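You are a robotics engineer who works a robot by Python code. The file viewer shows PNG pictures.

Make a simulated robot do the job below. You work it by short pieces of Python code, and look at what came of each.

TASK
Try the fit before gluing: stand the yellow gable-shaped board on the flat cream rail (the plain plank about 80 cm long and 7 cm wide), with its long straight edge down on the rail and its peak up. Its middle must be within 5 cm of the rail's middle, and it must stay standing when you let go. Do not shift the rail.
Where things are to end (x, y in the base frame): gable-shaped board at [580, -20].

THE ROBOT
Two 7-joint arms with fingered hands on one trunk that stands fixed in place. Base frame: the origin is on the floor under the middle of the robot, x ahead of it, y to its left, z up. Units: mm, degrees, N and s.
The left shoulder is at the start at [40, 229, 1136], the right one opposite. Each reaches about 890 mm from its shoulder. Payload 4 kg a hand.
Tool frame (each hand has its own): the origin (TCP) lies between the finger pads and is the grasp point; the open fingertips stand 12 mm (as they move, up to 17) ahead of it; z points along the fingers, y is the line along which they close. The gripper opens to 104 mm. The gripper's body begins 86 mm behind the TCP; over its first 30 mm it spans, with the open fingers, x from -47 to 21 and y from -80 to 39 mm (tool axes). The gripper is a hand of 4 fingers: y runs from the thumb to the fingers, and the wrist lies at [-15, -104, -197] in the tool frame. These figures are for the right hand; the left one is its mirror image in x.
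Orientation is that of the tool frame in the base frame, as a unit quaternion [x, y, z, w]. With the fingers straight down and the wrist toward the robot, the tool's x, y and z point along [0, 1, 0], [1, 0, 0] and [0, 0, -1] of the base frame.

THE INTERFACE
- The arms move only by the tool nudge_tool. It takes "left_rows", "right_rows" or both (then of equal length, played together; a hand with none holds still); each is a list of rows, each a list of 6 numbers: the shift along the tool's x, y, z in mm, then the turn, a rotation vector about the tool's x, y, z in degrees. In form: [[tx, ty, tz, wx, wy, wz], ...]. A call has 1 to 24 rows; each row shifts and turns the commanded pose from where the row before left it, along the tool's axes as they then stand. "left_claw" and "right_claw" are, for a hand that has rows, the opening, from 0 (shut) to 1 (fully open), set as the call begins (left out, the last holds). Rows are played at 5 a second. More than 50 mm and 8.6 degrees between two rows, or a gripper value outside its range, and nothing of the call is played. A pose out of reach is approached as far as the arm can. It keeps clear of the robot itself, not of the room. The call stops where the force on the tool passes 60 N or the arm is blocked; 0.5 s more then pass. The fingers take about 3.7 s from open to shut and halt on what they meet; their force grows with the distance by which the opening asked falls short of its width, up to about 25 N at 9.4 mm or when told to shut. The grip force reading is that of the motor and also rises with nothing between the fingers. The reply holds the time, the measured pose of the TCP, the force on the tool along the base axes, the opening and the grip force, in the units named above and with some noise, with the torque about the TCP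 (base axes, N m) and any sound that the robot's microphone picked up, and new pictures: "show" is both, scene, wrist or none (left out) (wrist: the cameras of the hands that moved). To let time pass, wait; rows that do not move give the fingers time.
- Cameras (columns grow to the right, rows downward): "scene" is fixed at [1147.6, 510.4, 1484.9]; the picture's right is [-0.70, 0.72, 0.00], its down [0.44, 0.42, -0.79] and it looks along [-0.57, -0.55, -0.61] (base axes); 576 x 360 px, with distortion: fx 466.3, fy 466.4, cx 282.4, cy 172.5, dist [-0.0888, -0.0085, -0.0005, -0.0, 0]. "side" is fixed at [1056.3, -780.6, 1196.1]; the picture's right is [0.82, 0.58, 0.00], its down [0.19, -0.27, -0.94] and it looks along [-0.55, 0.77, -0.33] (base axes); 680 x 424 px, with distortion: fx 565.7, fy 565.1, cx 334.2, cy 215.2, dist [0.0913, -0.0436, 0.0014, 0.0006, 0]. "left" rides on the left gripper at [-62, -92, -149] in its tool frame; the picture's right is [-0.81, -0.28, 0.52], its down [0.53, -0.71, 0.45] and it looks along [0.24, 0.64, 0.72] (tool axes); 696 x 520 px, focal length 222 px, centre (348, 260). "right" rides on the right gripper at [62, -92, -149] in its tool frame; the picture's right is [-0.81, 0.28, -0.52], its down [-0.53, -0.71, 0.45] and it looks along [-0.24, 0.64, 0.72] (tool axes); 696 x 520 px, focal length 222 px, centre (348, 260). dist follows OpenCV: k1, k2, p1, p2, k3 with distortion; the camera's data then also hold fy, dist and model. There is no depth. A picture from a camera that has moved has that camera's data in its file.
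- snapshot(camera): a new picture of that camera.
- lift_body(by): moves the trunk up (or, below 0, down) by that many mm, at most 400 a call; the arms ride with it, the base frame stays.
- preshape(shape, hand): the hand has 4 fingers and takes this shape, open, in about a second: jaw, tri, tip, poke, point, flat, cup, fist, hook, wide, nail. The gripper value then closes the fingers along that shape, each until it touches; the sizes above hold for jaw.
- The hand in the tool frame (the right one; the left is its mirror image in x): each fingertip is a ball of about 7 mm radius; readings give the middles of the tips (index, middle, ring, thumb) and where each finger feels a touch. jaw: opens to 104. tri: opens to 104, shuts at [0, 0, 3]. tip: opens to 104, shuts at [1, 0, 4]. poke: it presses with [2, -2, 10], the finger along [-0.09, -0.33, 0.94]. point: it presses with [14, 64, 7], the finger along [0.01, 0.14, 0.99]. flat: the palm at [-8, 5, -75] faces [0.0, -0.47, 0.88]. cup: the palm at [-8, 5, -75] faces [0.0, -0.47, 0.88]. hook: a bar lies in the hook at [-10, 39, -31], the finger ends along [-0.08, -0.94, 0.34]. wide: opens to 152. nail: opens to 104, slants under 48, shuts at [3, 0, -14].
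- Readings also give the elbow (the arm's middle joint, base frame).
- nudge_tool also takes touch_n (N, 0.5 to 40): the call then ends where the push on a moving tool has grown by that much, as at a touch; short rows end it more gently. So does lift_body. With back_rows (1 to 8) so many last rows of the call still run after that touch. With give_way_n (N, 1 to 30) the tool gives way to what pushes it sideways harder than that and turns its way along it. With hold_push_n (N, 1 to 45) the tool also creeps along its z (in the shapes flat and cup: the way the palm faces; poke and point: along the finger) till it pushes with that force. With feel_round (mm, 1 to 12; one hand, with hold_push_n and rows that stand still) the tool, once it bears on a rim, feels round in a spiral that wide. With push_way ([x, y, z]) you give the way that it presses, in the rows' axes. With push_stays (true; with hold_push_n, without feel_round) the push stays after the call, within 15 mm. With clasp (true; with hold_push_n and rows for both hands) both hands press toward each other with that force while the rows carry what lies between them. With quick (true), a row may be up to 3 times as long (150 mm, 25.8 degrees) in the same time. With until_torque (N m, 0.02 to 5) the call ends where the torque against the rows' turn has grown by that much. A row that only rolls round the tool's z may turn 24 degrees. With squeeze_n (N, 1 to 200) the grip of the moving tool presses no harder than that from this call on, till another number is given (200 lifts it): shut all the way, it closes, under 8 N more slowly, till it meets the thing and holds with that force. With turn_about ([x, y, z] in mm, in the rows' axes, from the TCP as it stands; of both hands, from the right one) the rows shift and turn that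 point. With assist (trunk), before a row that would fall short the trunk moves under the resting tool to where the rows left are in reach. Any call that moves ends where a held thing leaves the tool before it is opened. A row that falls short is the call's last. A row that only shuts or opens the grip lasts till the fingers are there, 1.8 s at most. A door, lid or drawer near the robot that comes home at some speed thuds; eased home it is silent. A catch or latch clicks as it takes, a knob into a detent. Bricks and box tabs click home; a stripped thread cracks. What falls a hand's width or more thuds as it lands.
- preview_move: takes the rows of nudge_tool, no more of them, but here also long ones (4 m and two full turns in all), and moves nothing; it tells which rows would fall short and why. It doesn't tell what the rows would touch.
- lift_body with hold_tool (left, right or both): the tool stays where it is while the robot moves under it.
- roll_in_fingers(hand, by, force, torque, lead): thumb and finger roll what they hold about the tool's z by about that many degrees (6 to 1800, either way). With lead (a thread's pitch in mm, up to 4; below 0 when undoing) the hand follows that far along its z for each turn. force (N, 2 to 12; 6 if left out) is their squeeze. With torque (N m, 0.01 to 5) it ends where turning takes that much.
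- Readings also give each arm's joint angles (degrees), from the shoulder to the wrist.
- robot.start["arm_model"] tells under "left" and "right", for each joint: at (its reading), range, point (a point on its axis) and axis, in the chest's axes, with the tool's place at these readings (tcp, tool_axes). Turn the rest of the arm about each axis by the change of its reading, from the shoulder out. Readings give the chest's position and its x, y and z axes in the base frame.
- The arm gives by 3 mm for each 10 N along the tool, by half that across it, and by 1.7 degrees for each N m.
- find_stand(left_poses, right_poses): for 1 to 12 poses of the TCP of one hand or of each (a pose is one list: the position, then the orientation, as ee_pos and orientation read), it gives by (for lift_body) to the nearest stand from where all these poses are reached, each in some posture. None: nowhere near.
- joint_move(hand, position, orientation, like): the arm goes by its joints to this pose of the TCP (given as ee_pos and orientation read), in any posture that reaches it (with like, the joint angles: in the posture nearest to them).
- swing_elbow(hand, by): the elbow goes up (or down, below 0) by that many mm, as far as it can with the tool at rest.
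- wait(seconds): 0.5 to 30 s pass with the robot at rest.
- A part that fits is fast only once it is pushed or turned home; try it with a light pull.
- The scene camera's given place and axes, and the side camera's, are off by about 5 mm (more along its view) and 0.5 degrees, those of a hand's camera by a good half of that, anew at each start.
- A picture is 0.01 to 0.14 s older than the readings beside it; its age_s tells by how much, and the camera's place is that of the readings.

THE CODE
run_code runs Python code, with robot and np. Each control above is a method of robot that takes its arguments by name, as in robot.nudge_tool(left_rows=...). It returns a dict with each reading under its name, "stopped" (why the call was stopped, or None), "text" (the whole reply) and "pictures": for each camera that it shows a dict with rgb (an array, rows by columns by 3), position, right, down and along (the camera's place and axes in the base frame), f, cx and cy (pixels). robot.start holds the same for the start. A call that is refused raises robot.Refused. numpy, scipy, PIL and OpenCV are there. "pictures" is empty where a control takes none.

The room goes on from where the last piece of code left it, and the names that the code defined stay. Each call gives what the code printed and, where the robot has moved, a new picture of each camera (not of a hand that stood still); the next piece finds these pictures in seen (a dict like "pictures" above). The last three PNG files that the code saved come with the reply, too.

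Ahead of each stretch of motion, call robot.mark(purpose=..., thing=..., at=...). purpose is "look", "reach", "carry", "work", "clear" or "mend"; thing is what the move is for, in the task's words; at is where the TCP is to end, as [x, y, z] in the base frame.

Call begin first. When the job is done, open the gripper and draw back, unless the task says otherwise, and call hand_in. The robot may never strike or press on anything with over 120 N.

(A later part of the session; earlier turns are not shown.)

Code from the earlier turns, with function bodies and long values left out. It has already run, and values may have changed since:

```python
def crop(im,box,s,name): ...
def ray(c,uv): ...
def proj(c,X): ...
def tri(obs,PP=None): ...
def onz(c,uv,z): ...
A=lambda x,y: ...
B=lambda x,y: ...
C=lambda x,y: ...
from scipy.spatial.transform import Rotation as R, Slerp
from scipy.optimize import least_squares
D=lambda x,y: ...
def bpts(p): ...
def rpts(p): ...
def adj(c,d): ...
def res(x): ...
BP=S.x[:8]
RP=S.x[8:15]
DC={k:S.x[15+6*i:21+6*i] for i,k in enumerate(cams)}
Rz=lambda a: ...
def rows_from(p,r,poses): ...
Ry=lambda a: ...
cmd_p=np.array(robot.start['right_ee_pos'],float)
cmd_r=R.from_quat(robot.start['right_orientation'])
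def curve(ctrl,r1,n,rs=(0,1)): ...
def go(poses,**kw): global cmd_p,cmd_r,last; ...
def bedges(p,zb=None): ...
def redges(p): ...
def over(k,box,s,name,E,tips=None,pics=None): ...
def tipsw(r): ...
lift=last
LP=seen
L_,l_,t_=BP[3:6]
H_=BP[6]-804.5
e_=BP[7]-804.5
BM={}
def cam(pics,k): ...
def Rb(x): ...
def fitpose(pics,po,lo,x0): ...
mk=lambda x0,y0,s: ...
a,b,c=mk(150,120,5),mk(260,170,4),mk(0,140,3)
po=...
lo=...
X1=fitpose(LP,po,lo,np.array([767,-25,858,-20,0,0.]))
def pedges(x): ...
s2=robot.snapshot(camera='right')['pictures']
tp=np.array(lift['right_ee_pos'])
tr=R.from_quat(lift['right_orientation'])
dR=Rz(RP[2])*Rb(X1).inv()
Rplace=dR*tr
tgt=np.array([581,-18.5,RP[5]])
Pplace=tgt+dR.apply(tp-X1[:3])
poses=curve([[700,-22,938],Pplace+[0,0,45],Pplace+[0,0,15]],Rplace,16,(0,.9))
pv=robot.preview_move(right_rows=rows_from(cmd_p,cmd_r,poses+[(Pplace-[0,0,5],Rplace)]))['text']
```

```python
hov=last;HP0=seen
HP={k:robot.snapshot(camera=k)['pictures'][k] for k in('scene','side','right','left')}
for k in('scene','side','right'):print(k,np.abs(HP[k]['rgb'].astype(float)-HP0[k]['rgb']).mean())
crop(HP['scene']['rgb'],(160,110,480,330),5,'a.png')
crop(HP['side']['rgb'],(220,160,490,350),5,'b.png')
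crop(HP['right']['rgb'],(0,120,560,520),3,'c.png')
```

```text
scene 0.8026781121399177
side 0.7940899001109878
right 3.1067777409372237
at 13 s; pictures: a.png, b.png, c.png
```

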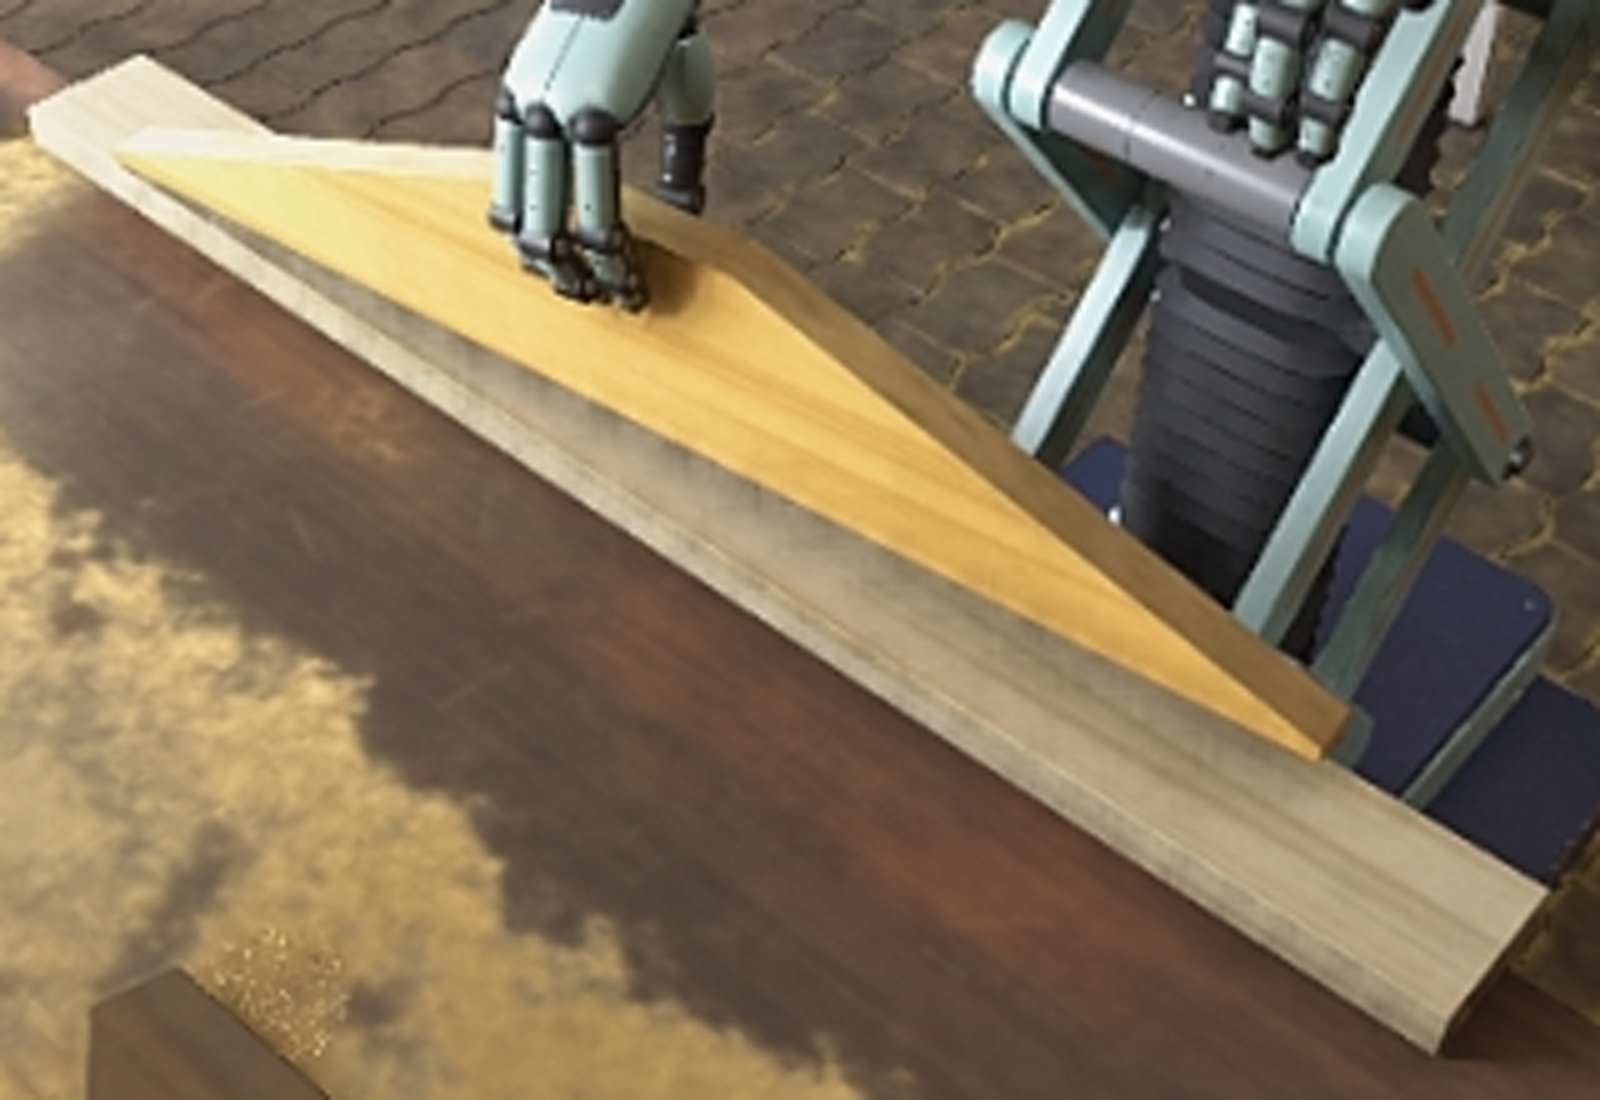

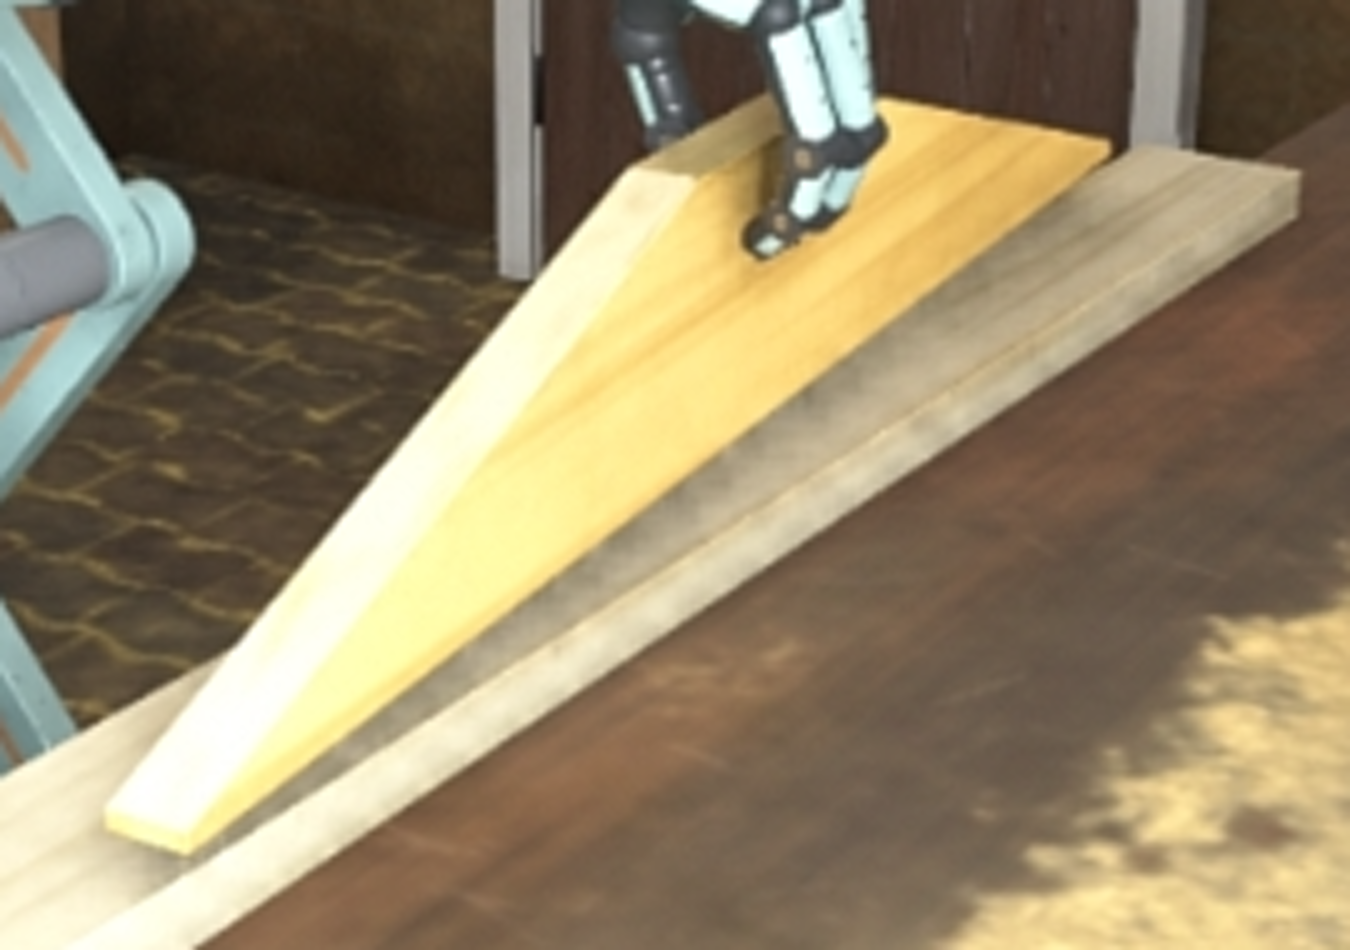

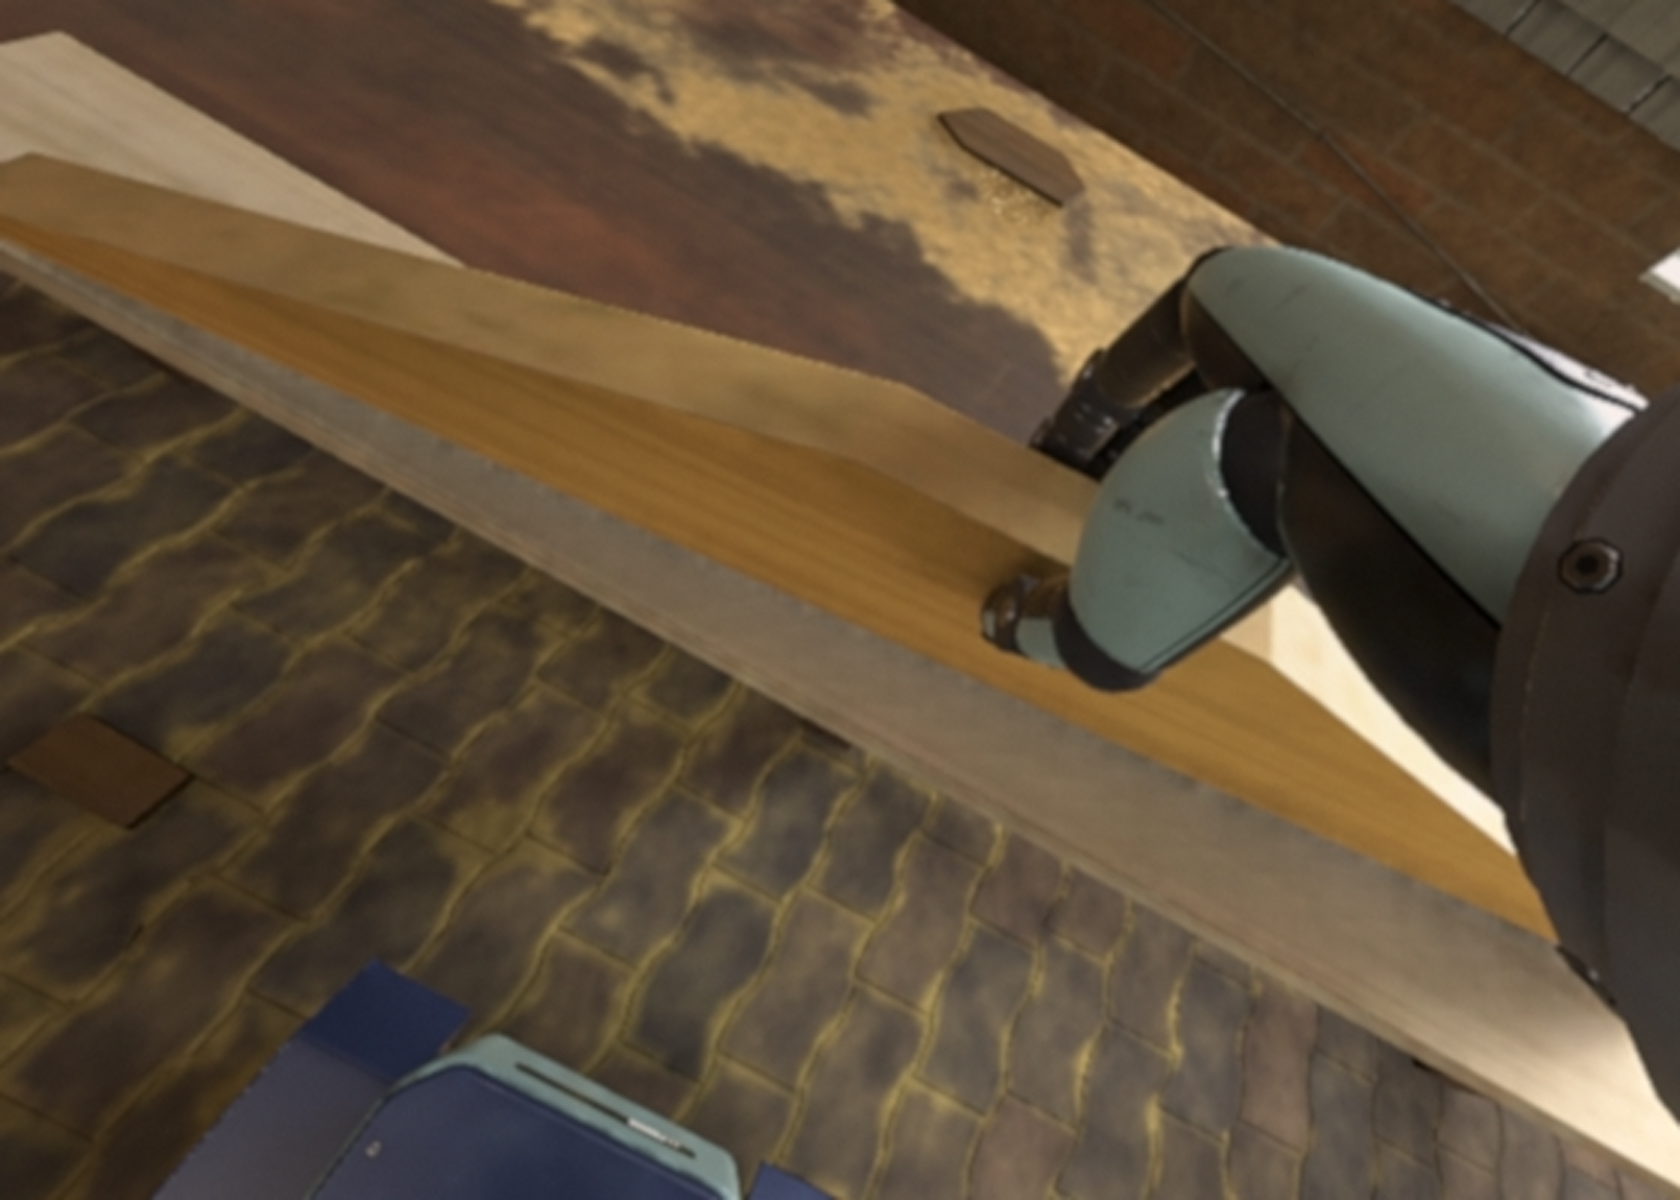

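```python
a,b,c=mk(160,110,5),mk(220,160,5),mk(0,120,3)
po=[('scene','tip L near',a(1352,711)),('scene','bot L far',a(1322,761)),('scene','top L near',a(757,239)),('scene','top L far',a(727,272)),('scene','tip R far',a(116,151)),
('side','top R near',b(634,166)),('side','top R far',b(697,178)),('side','tip R near',b(106,808)),('side','bot R far',b(187,856)),('side','tip L far',b(1109,144)),
('right','tip L far',c(32,152)),('right','top L near',c(858,459)),('right','top L far',c(908,383)),('right','top R near',c(1271,663))]
lo=[('scene','bot R far','bot L far',a(700,455)),('scene','bot R far','bot L far',a(300,253)),('side','bot R far','bot L far',b(700,468)),('right','bot R near','bot L near',c(700,550)),('right','bot R near','bot L near',c(1400,873))]
X2=fitpose(HP,po,lo,np.array([581,-18,840,5,0,0.]))
E=pedges(X2)+redges(RP)
over('right',(0,120,560,520),3,'a.png',E,pics=HP)
over('scene',(160,110,480,330),5,'b.png',E,pics=HP)
over('left',(320,60,696,400),4,'c.png',E,pics=HP)
```

```text
bottom mid, yaw, pitch(x), roll(y): [582.04 -18.27 840.68   5.45   0.73  -0.4 ] 
res [-0.13 -0.66 -0.17 -0.92  2.25  2.33  1.3   1.21 -0.05 -0.   -1.48  1.53 -0.8   1.22  0.12  0.58 -0.49 -0.14 -1.33 -0.02  0.53 -0.44 -0.12 -0.72
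 -1.99  0.68  1.01 -1.26  0.93  0.27  1.   -0.31 -1.15]
at 13 s; pictures: a.png, b.png, c.png
```

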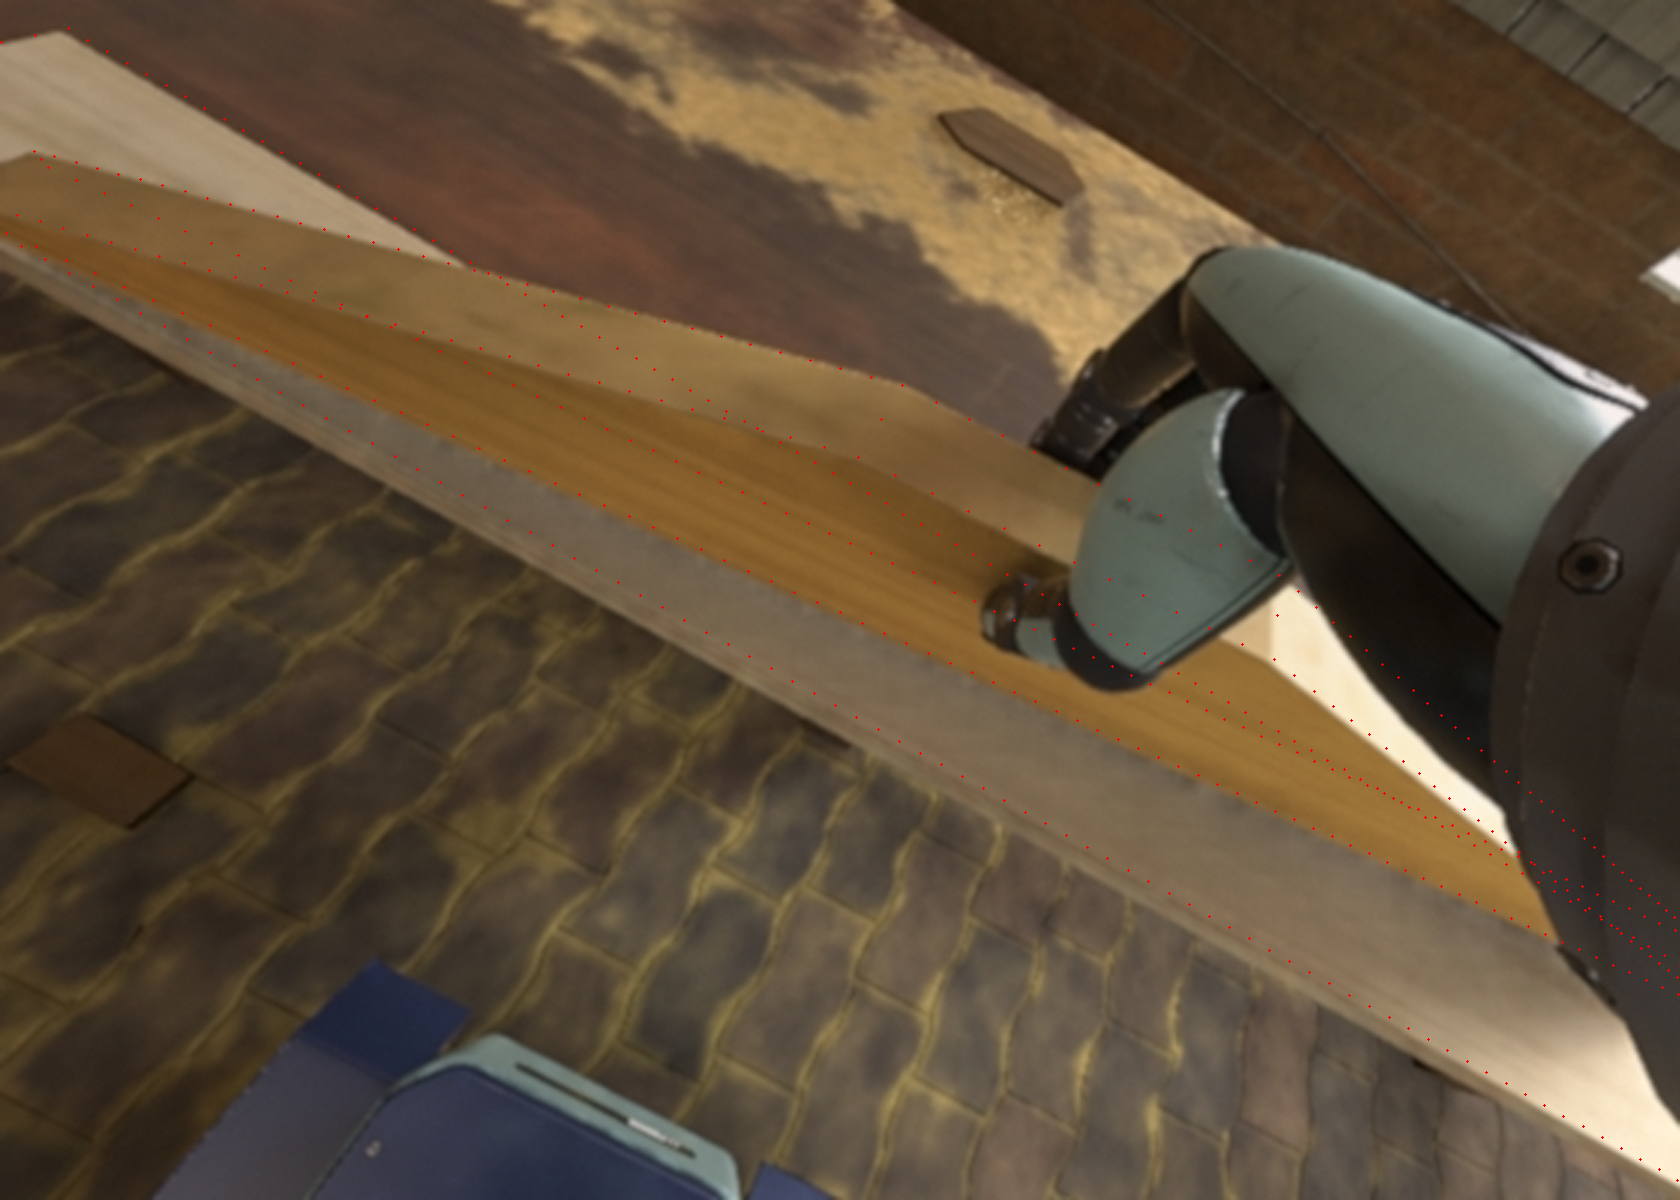

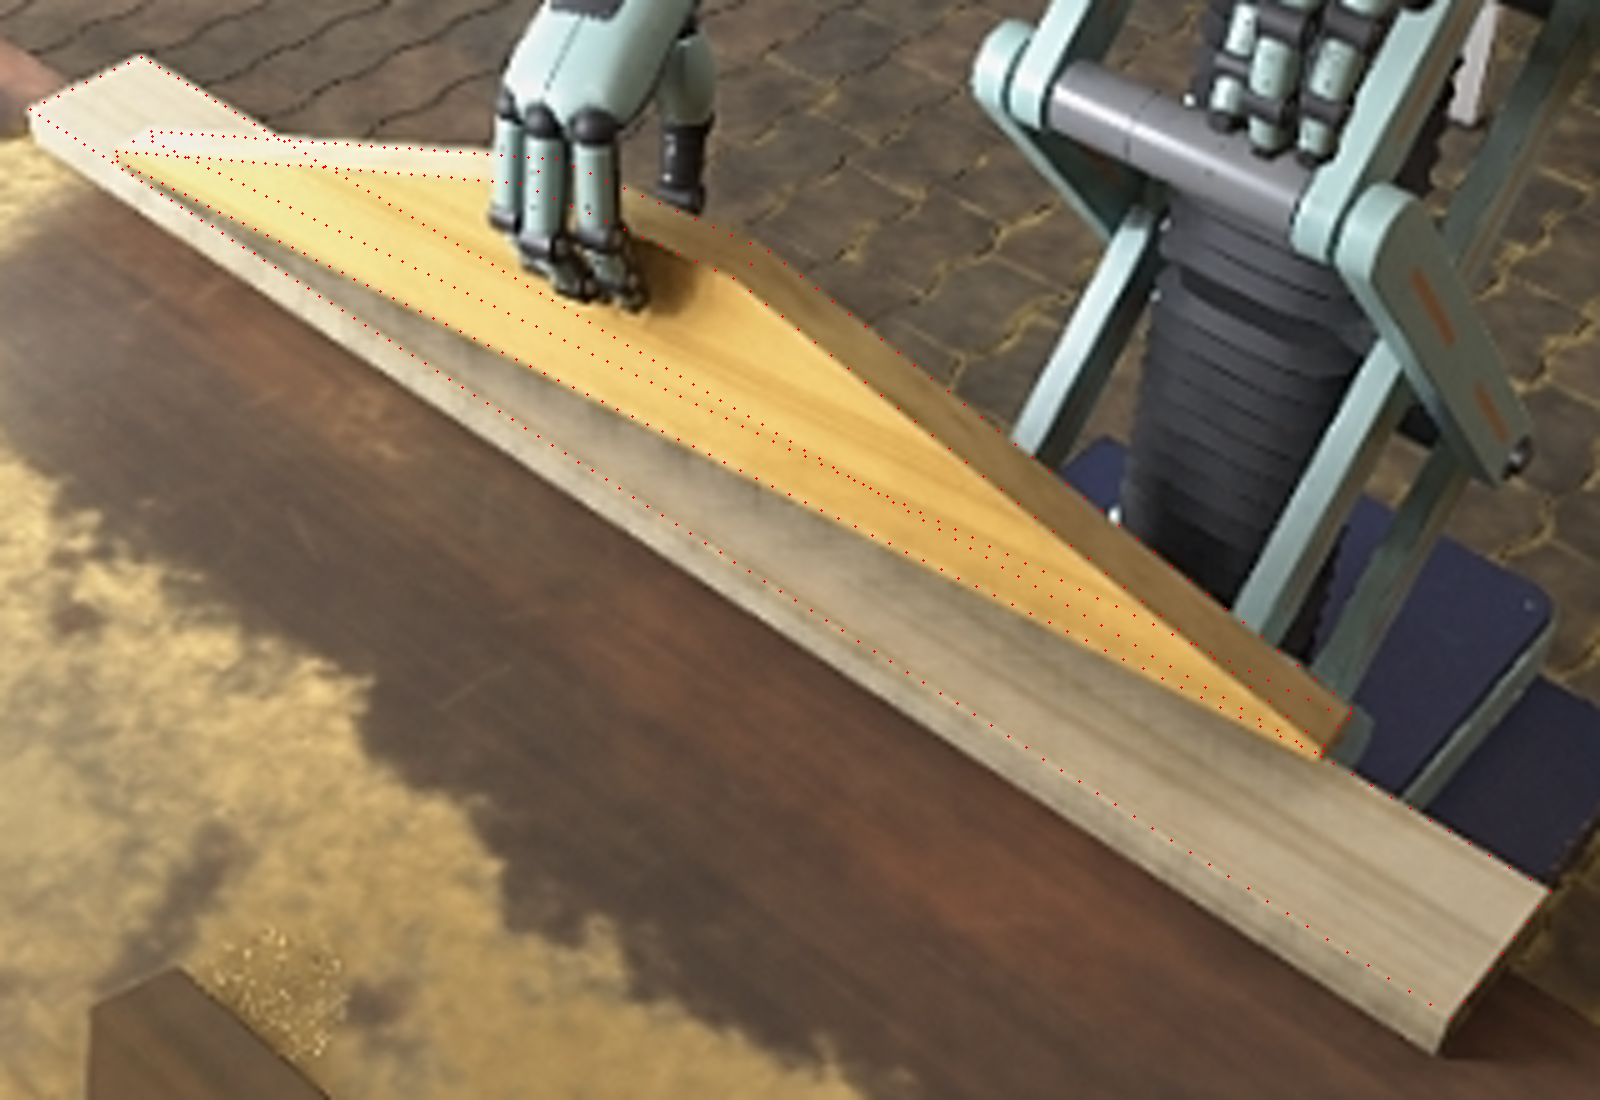

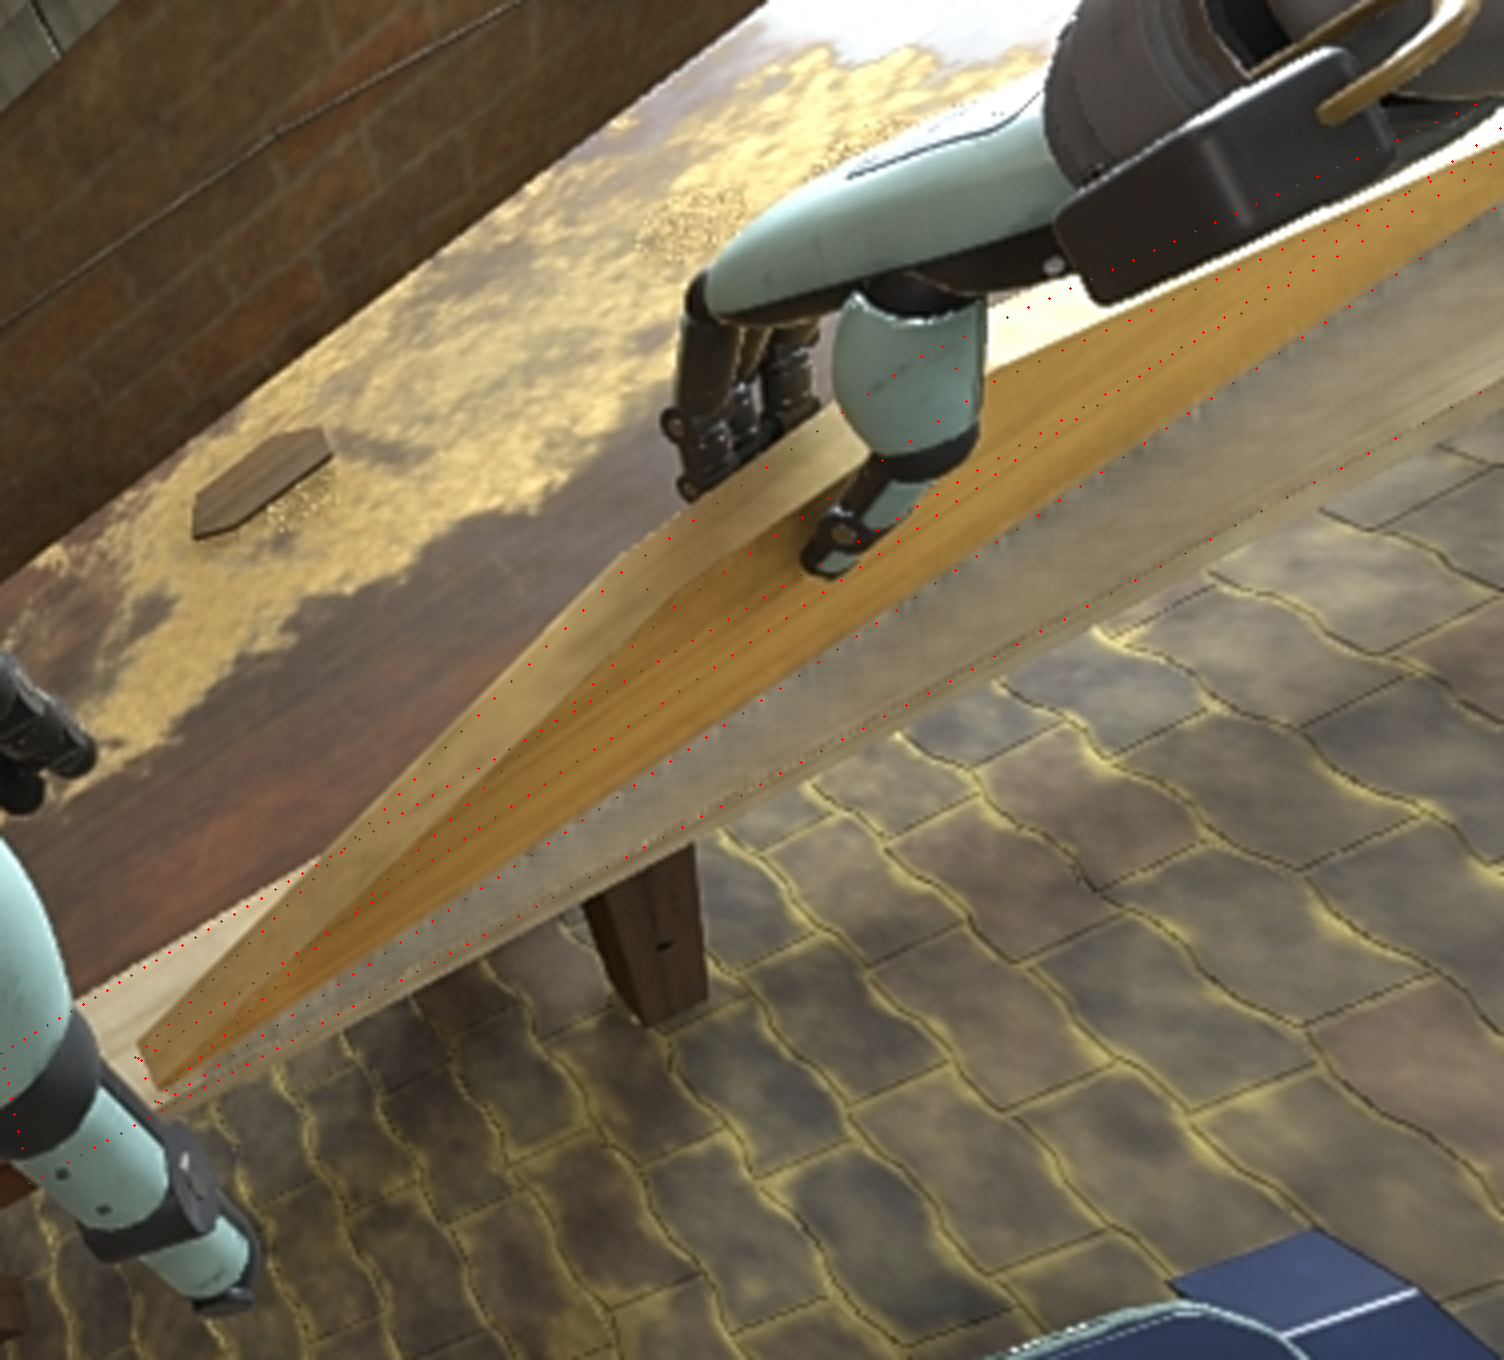

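```python
tp=np.array(hov['right_ee_pos'])
dR=Rz(RP[2])*Rb(X2).inv()
Rplace=dR*cmd_r
Pplace=cmd_p+(tgt+dR.apply(tp-X2[:3])-tp);print(Pplace)
robot.mark(purpose='carry',thing='yellow gable-shaped board',at=Pplace.tolist())
r=go(curve([Pplace+[0,0,6]],Rplace,9),show='both')
E=pedges(np.r_[tgt+[0,0,6],0,0,0])+redges(RP)
over('right',(0,120,560,520),3,'a.png',E,pics=r['pictures'])
over('scene',(160,110,480,330),5,'b.png',E,pics=r['pictures'])
over('side',(200,160,490,350),5,'c.png',E,pics=robot.snapshot(camera='side')['pictures'])
```

```text
[583.53 -15.92 896.66]
time: 15.7
left_ee_pos: [475.0, 208.6, 1063.9]
left_orientation: [0.707, 0.708, 0.0, -0.002]
left_force: [0.0, 0.6, 0.0]
left_torque: [-0.01, 0.01, -0.01]
left_gripper_width: 103.6
left_grip_force: 0.1
left_shape: jaw
left_fingertips: [[-5.8, 57.5, 3.0], [11.6, 58.9, 4.3], [27.8, 60.0, 0.3], [0.2, -59.6, 2.0]]
left_joint angles: [80.3, 52.6, -51.7, 129.0, 67.3, -104.6, 63.9]
left_elbow: [266.6, 486.7, 1116.8]
right_ee_pos: [583.7, -15.3, 902.3]
right_orientation: [0.703, 0.706, 0.06, -0.061]
right_force: [0.2, 0.8, -4.8]
right_torque: [-0.01, -0.02, -0.02]
right_gripper_width: 17.0
right_grip_force: 24.5
right_shape: jaw
right_fingertips: [[5.0, 15.8, 3.4], [-10.8, 15.7, 4.6], [-27.7, 15.6, 0.9], [0.7, -18.5, 2.9]]
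right_touch: [[4.8, 11.7, 4.2], [-11.0, 10.6, 3.6], [-26.7, 10.4, 1.9], [0.5, -14.1, 2.6]]
right_joint angles: [63.3, 22.9, -62.3, 103.8, 36.5, -87.9, 68.5]
right_elbow: [338.6, -338.4, 1000.6]
right joints allow a turn about the tool's z of: [130.0, -150.0]
trunk travel left (down, up): [-341.0, 166.0]
chest position: [17.4, -1.0, 1135.9]
chest axes: [[0.9999, 0.0001, -0.0142], [0.0, 1.0, 0.0001], [0.0142, -0.0001, 0.9999]]
at 16 s; pictures: scene, right, side, a.png, b.png, c.png
```

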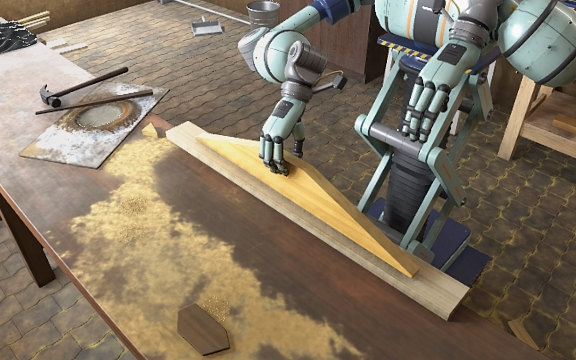

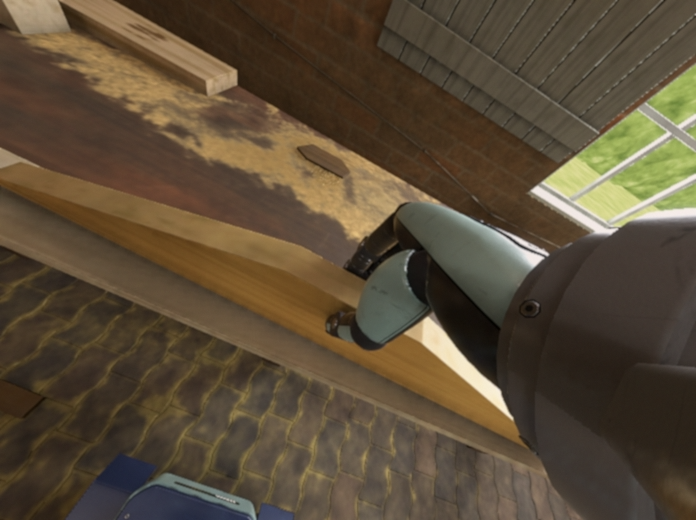

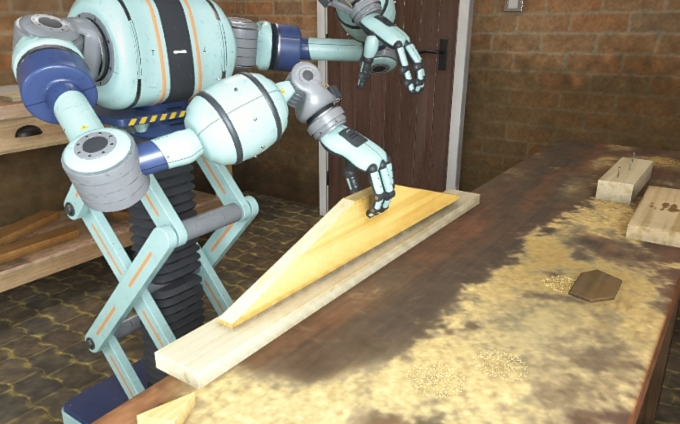

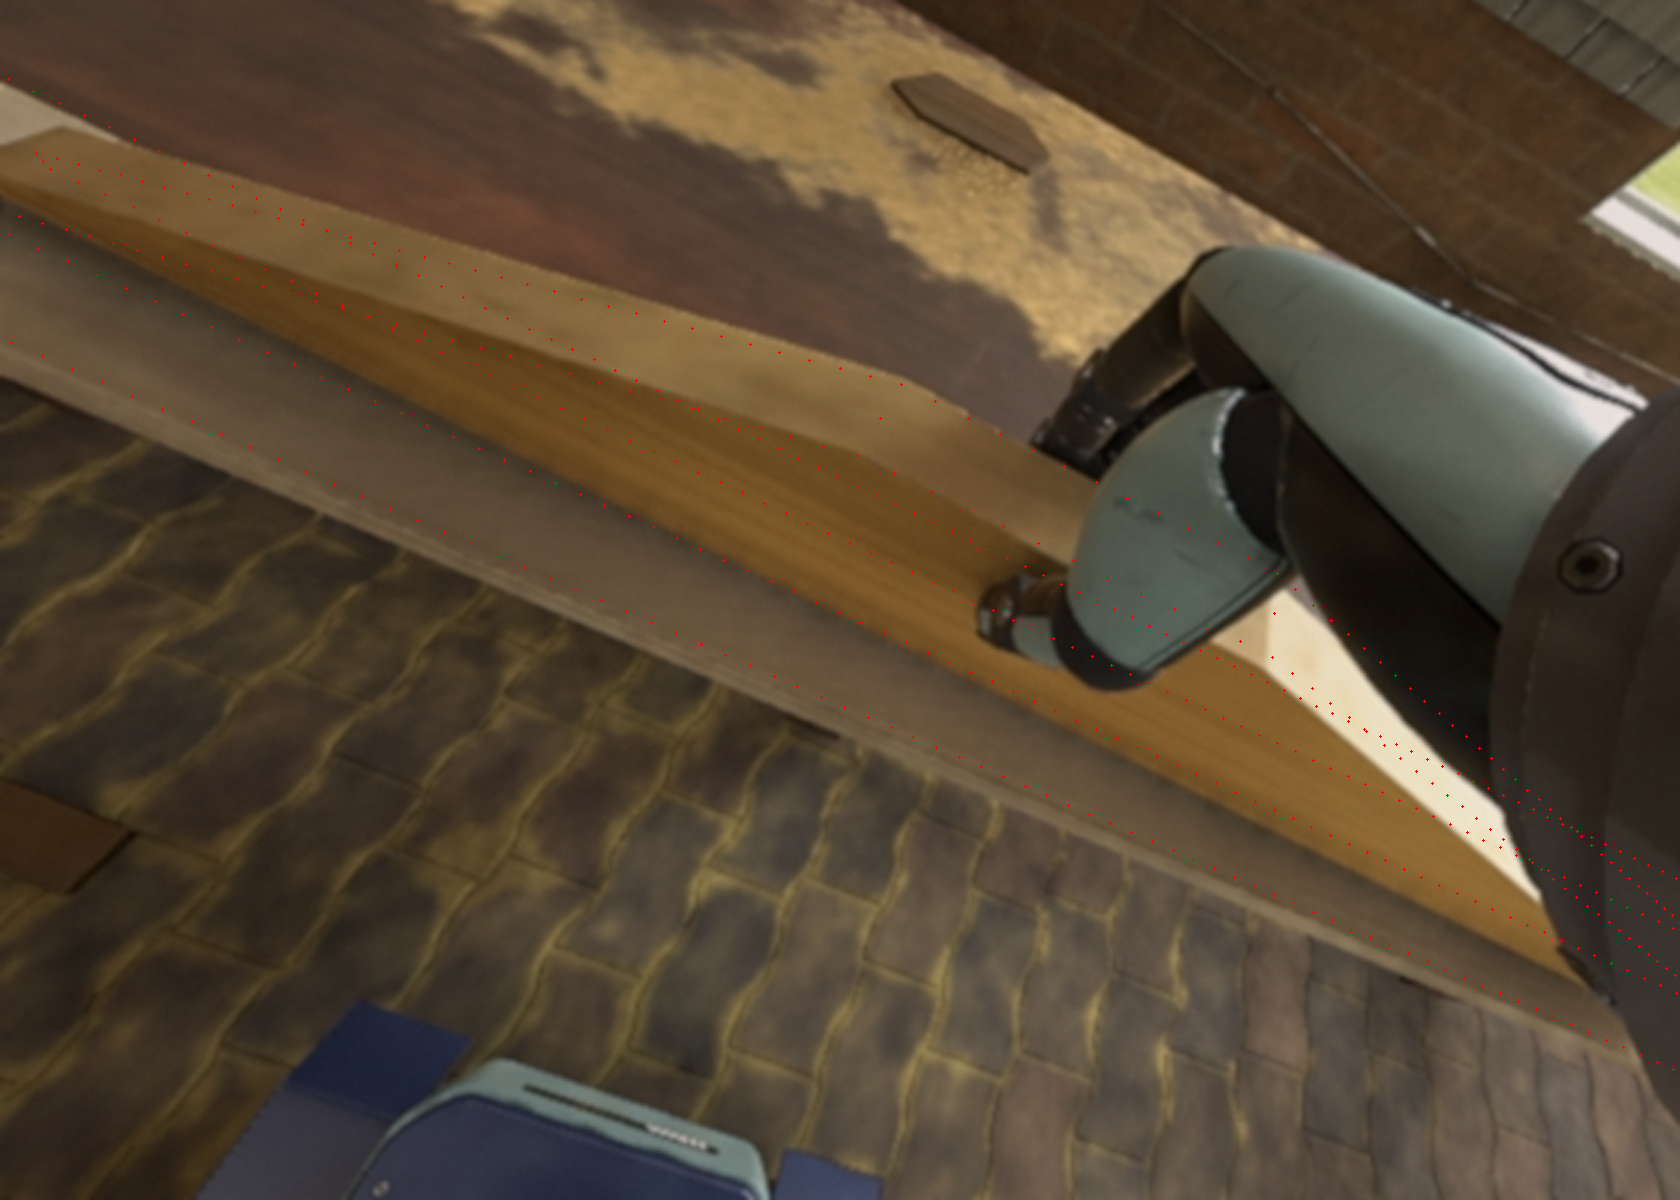

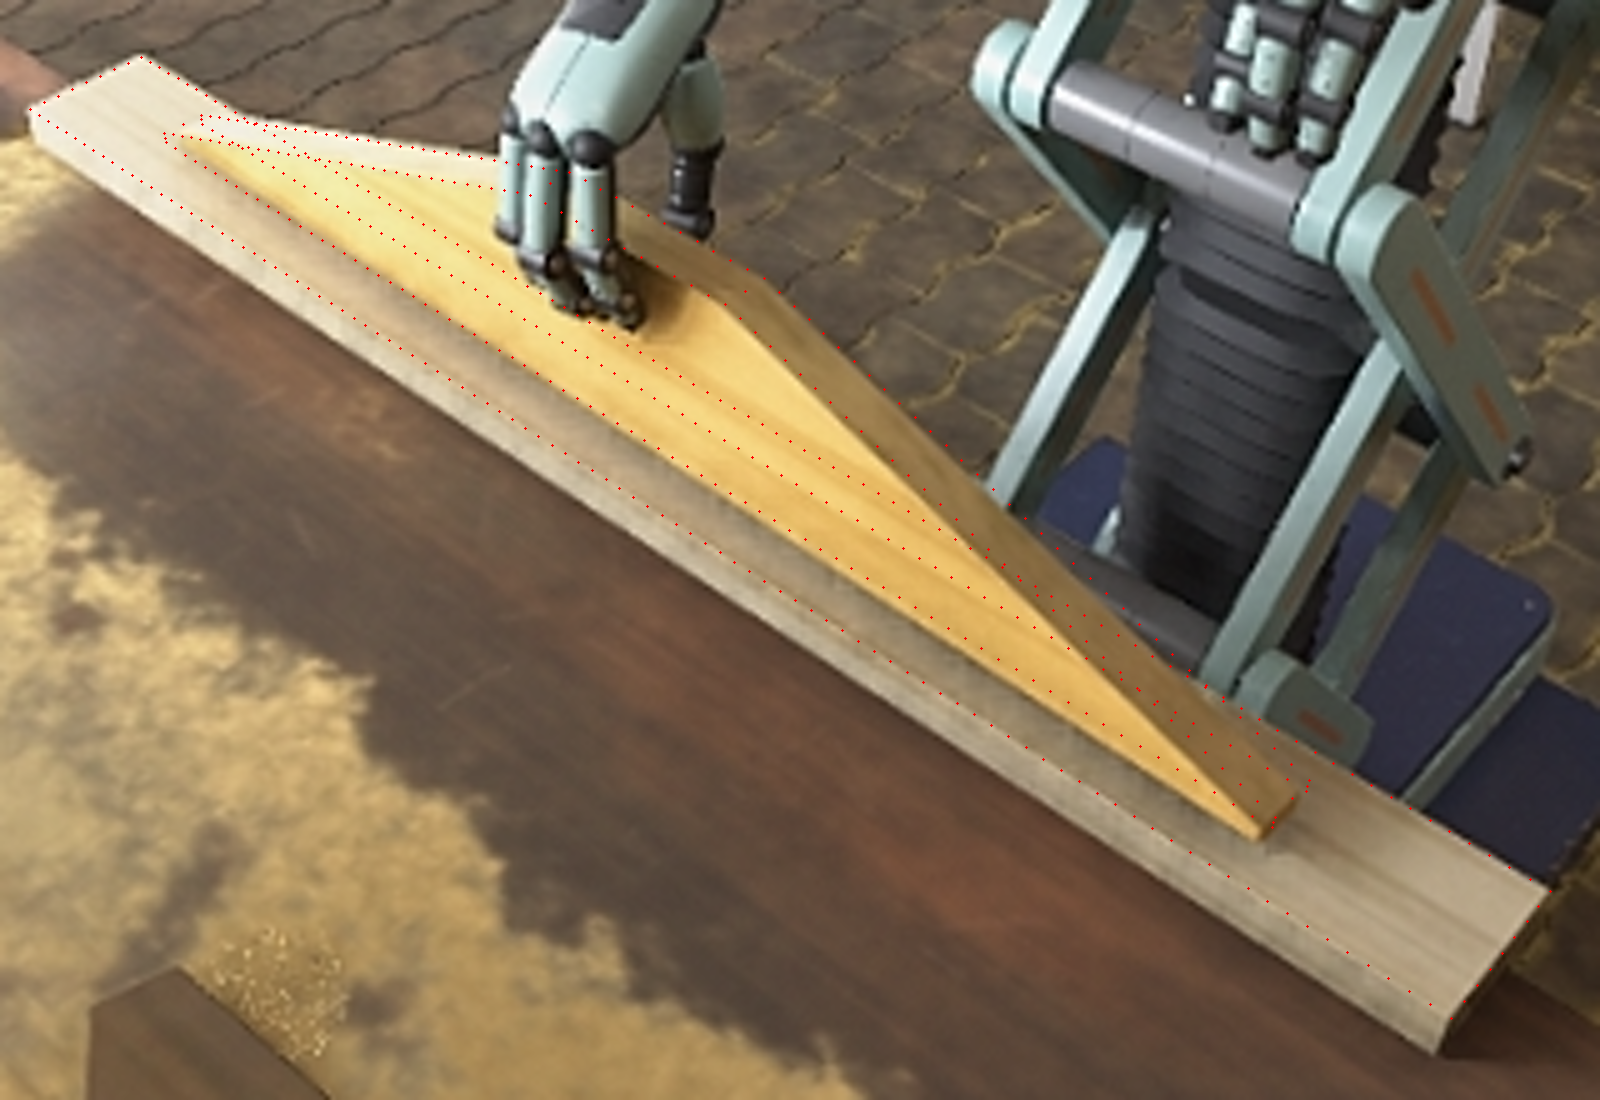

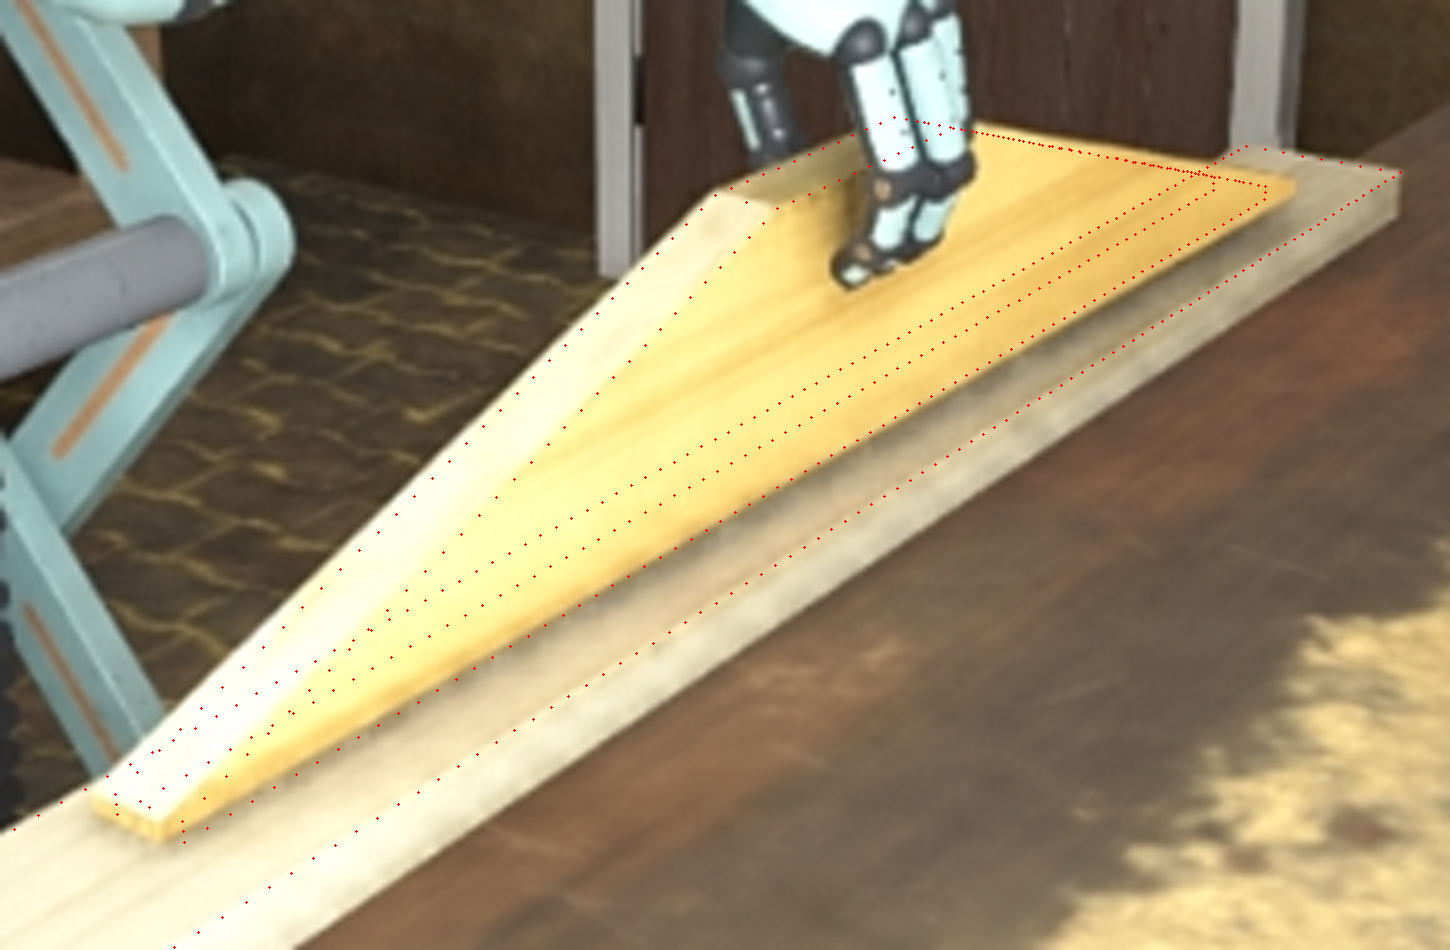

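```python
p0=cmd_p.copy();r0=cmd_r
poses=[(p0-[0,0,1.0*i],Rz(min(i,4)*0.25)*r0) for i in range(1,13)]
r=go(poses,touch_n=5)
```

```text
time: 18.1
left_ee_pos: [475.8, 209.2, 1064.2]
left_orientation: [0.707, 0.708, 0.0, -0.002]
left_force: [-0.4, 0.7, -0.7]
left_torque: [-0.02, 0.0, 0.0]
left_gripper_width: 103.6
left_grip_force: 0.1
left_shape: jaw
left_fingertips: [[-5.8, 57.5, 3.0], [11.6, 58.9, 4.3], [27.8, 60.0, 0.3], [0.2, -59.6, 2.0]]
left_joint angles: [80.2, 52.7, -51.7, 129.0, 67.2, -104.5, 63.8]
left_elbow: [270.1, 487.5, 1114.4]
right_ee_pos: [583.4, -16.1, 896.8]
right_orientation: [0.697, 0.712, 0.058, -0.059]
right_force: [-0.6, -0.2, -2.6]
right_torque: [0.0, 0.0, -0.01]
right_gripper_width: 17.0
right_grip_force: 24.9
right_shape: jaw
right_fingertips: [[5.0, 15.8, 3.4], [-10.8, 15.7, 4.6], [-27.7, 15.6, 0.9], [0.7, -18.5, 2.9]]
right_touch: [[6.0, 12.4, 4.5], [-11.1, 10.6, 4.0], [-28.3, 10.4, 0.8], [0.2, -15.0, 3.2]]
right_joint angles: [62.8, 23.1, -62.6, 103.6, 36.2, -86.9, 67.5]
right_elbow: [338.2, -340.9, 999.4]
right joints allow a turn about the tool's z of: [130.0, -150.0]
trunk travel left (down, up): [-341.0, 166.0]
chest position: [14.9, 1.1, 1134.3]
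chest axes: [[0.9999, 0.0, -0.0138], [0.0, 1.0, 0.0], [0.0138, 0.0, 0.9999]]
stopped in row 10 (right hand): the force on the tool changed by as much as was asked; the commanded pose now lies on the row's line, as far along as the tool got
at 18 s; pictures: scene, right, side
```

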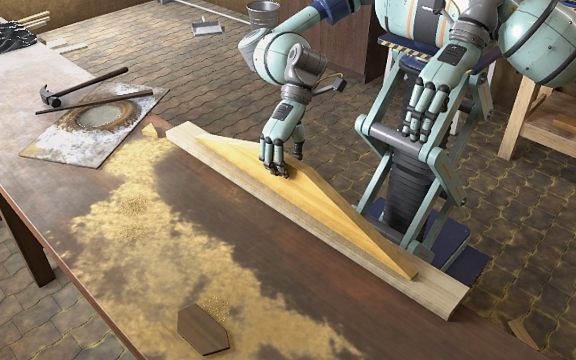

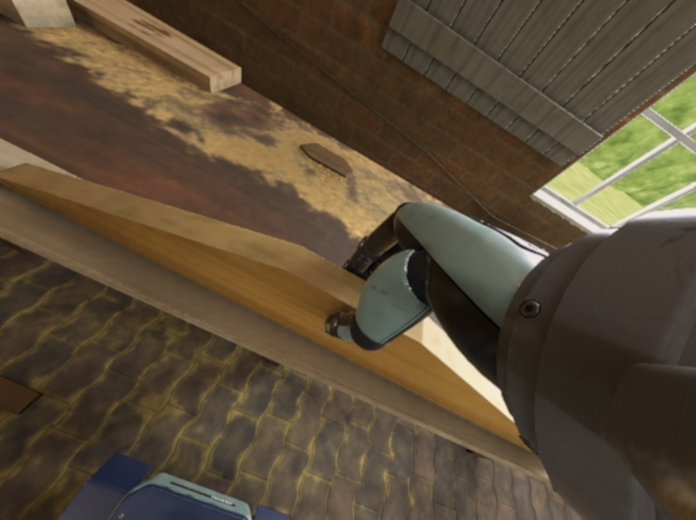

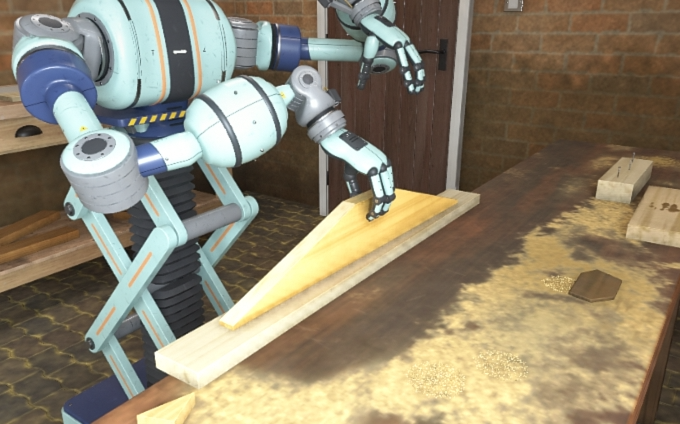

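```python
cmd_p=np.array(last['right_ee_pos'],float);cmd_r=R.from_quat(last['right_orientation'])
E=pedges(np.r_[tgt+[1,0,0],-1,0,0])+redges(RP)
over('right',(0,120,560,520),3,'a.png',E)
over('scene',(160,110,480,330),5,'b.png',E)
over('side',(200,160,490,350),5,'c.png',E)
```

```text
at 18 s; pictures: a.png, b.png, c.png
```

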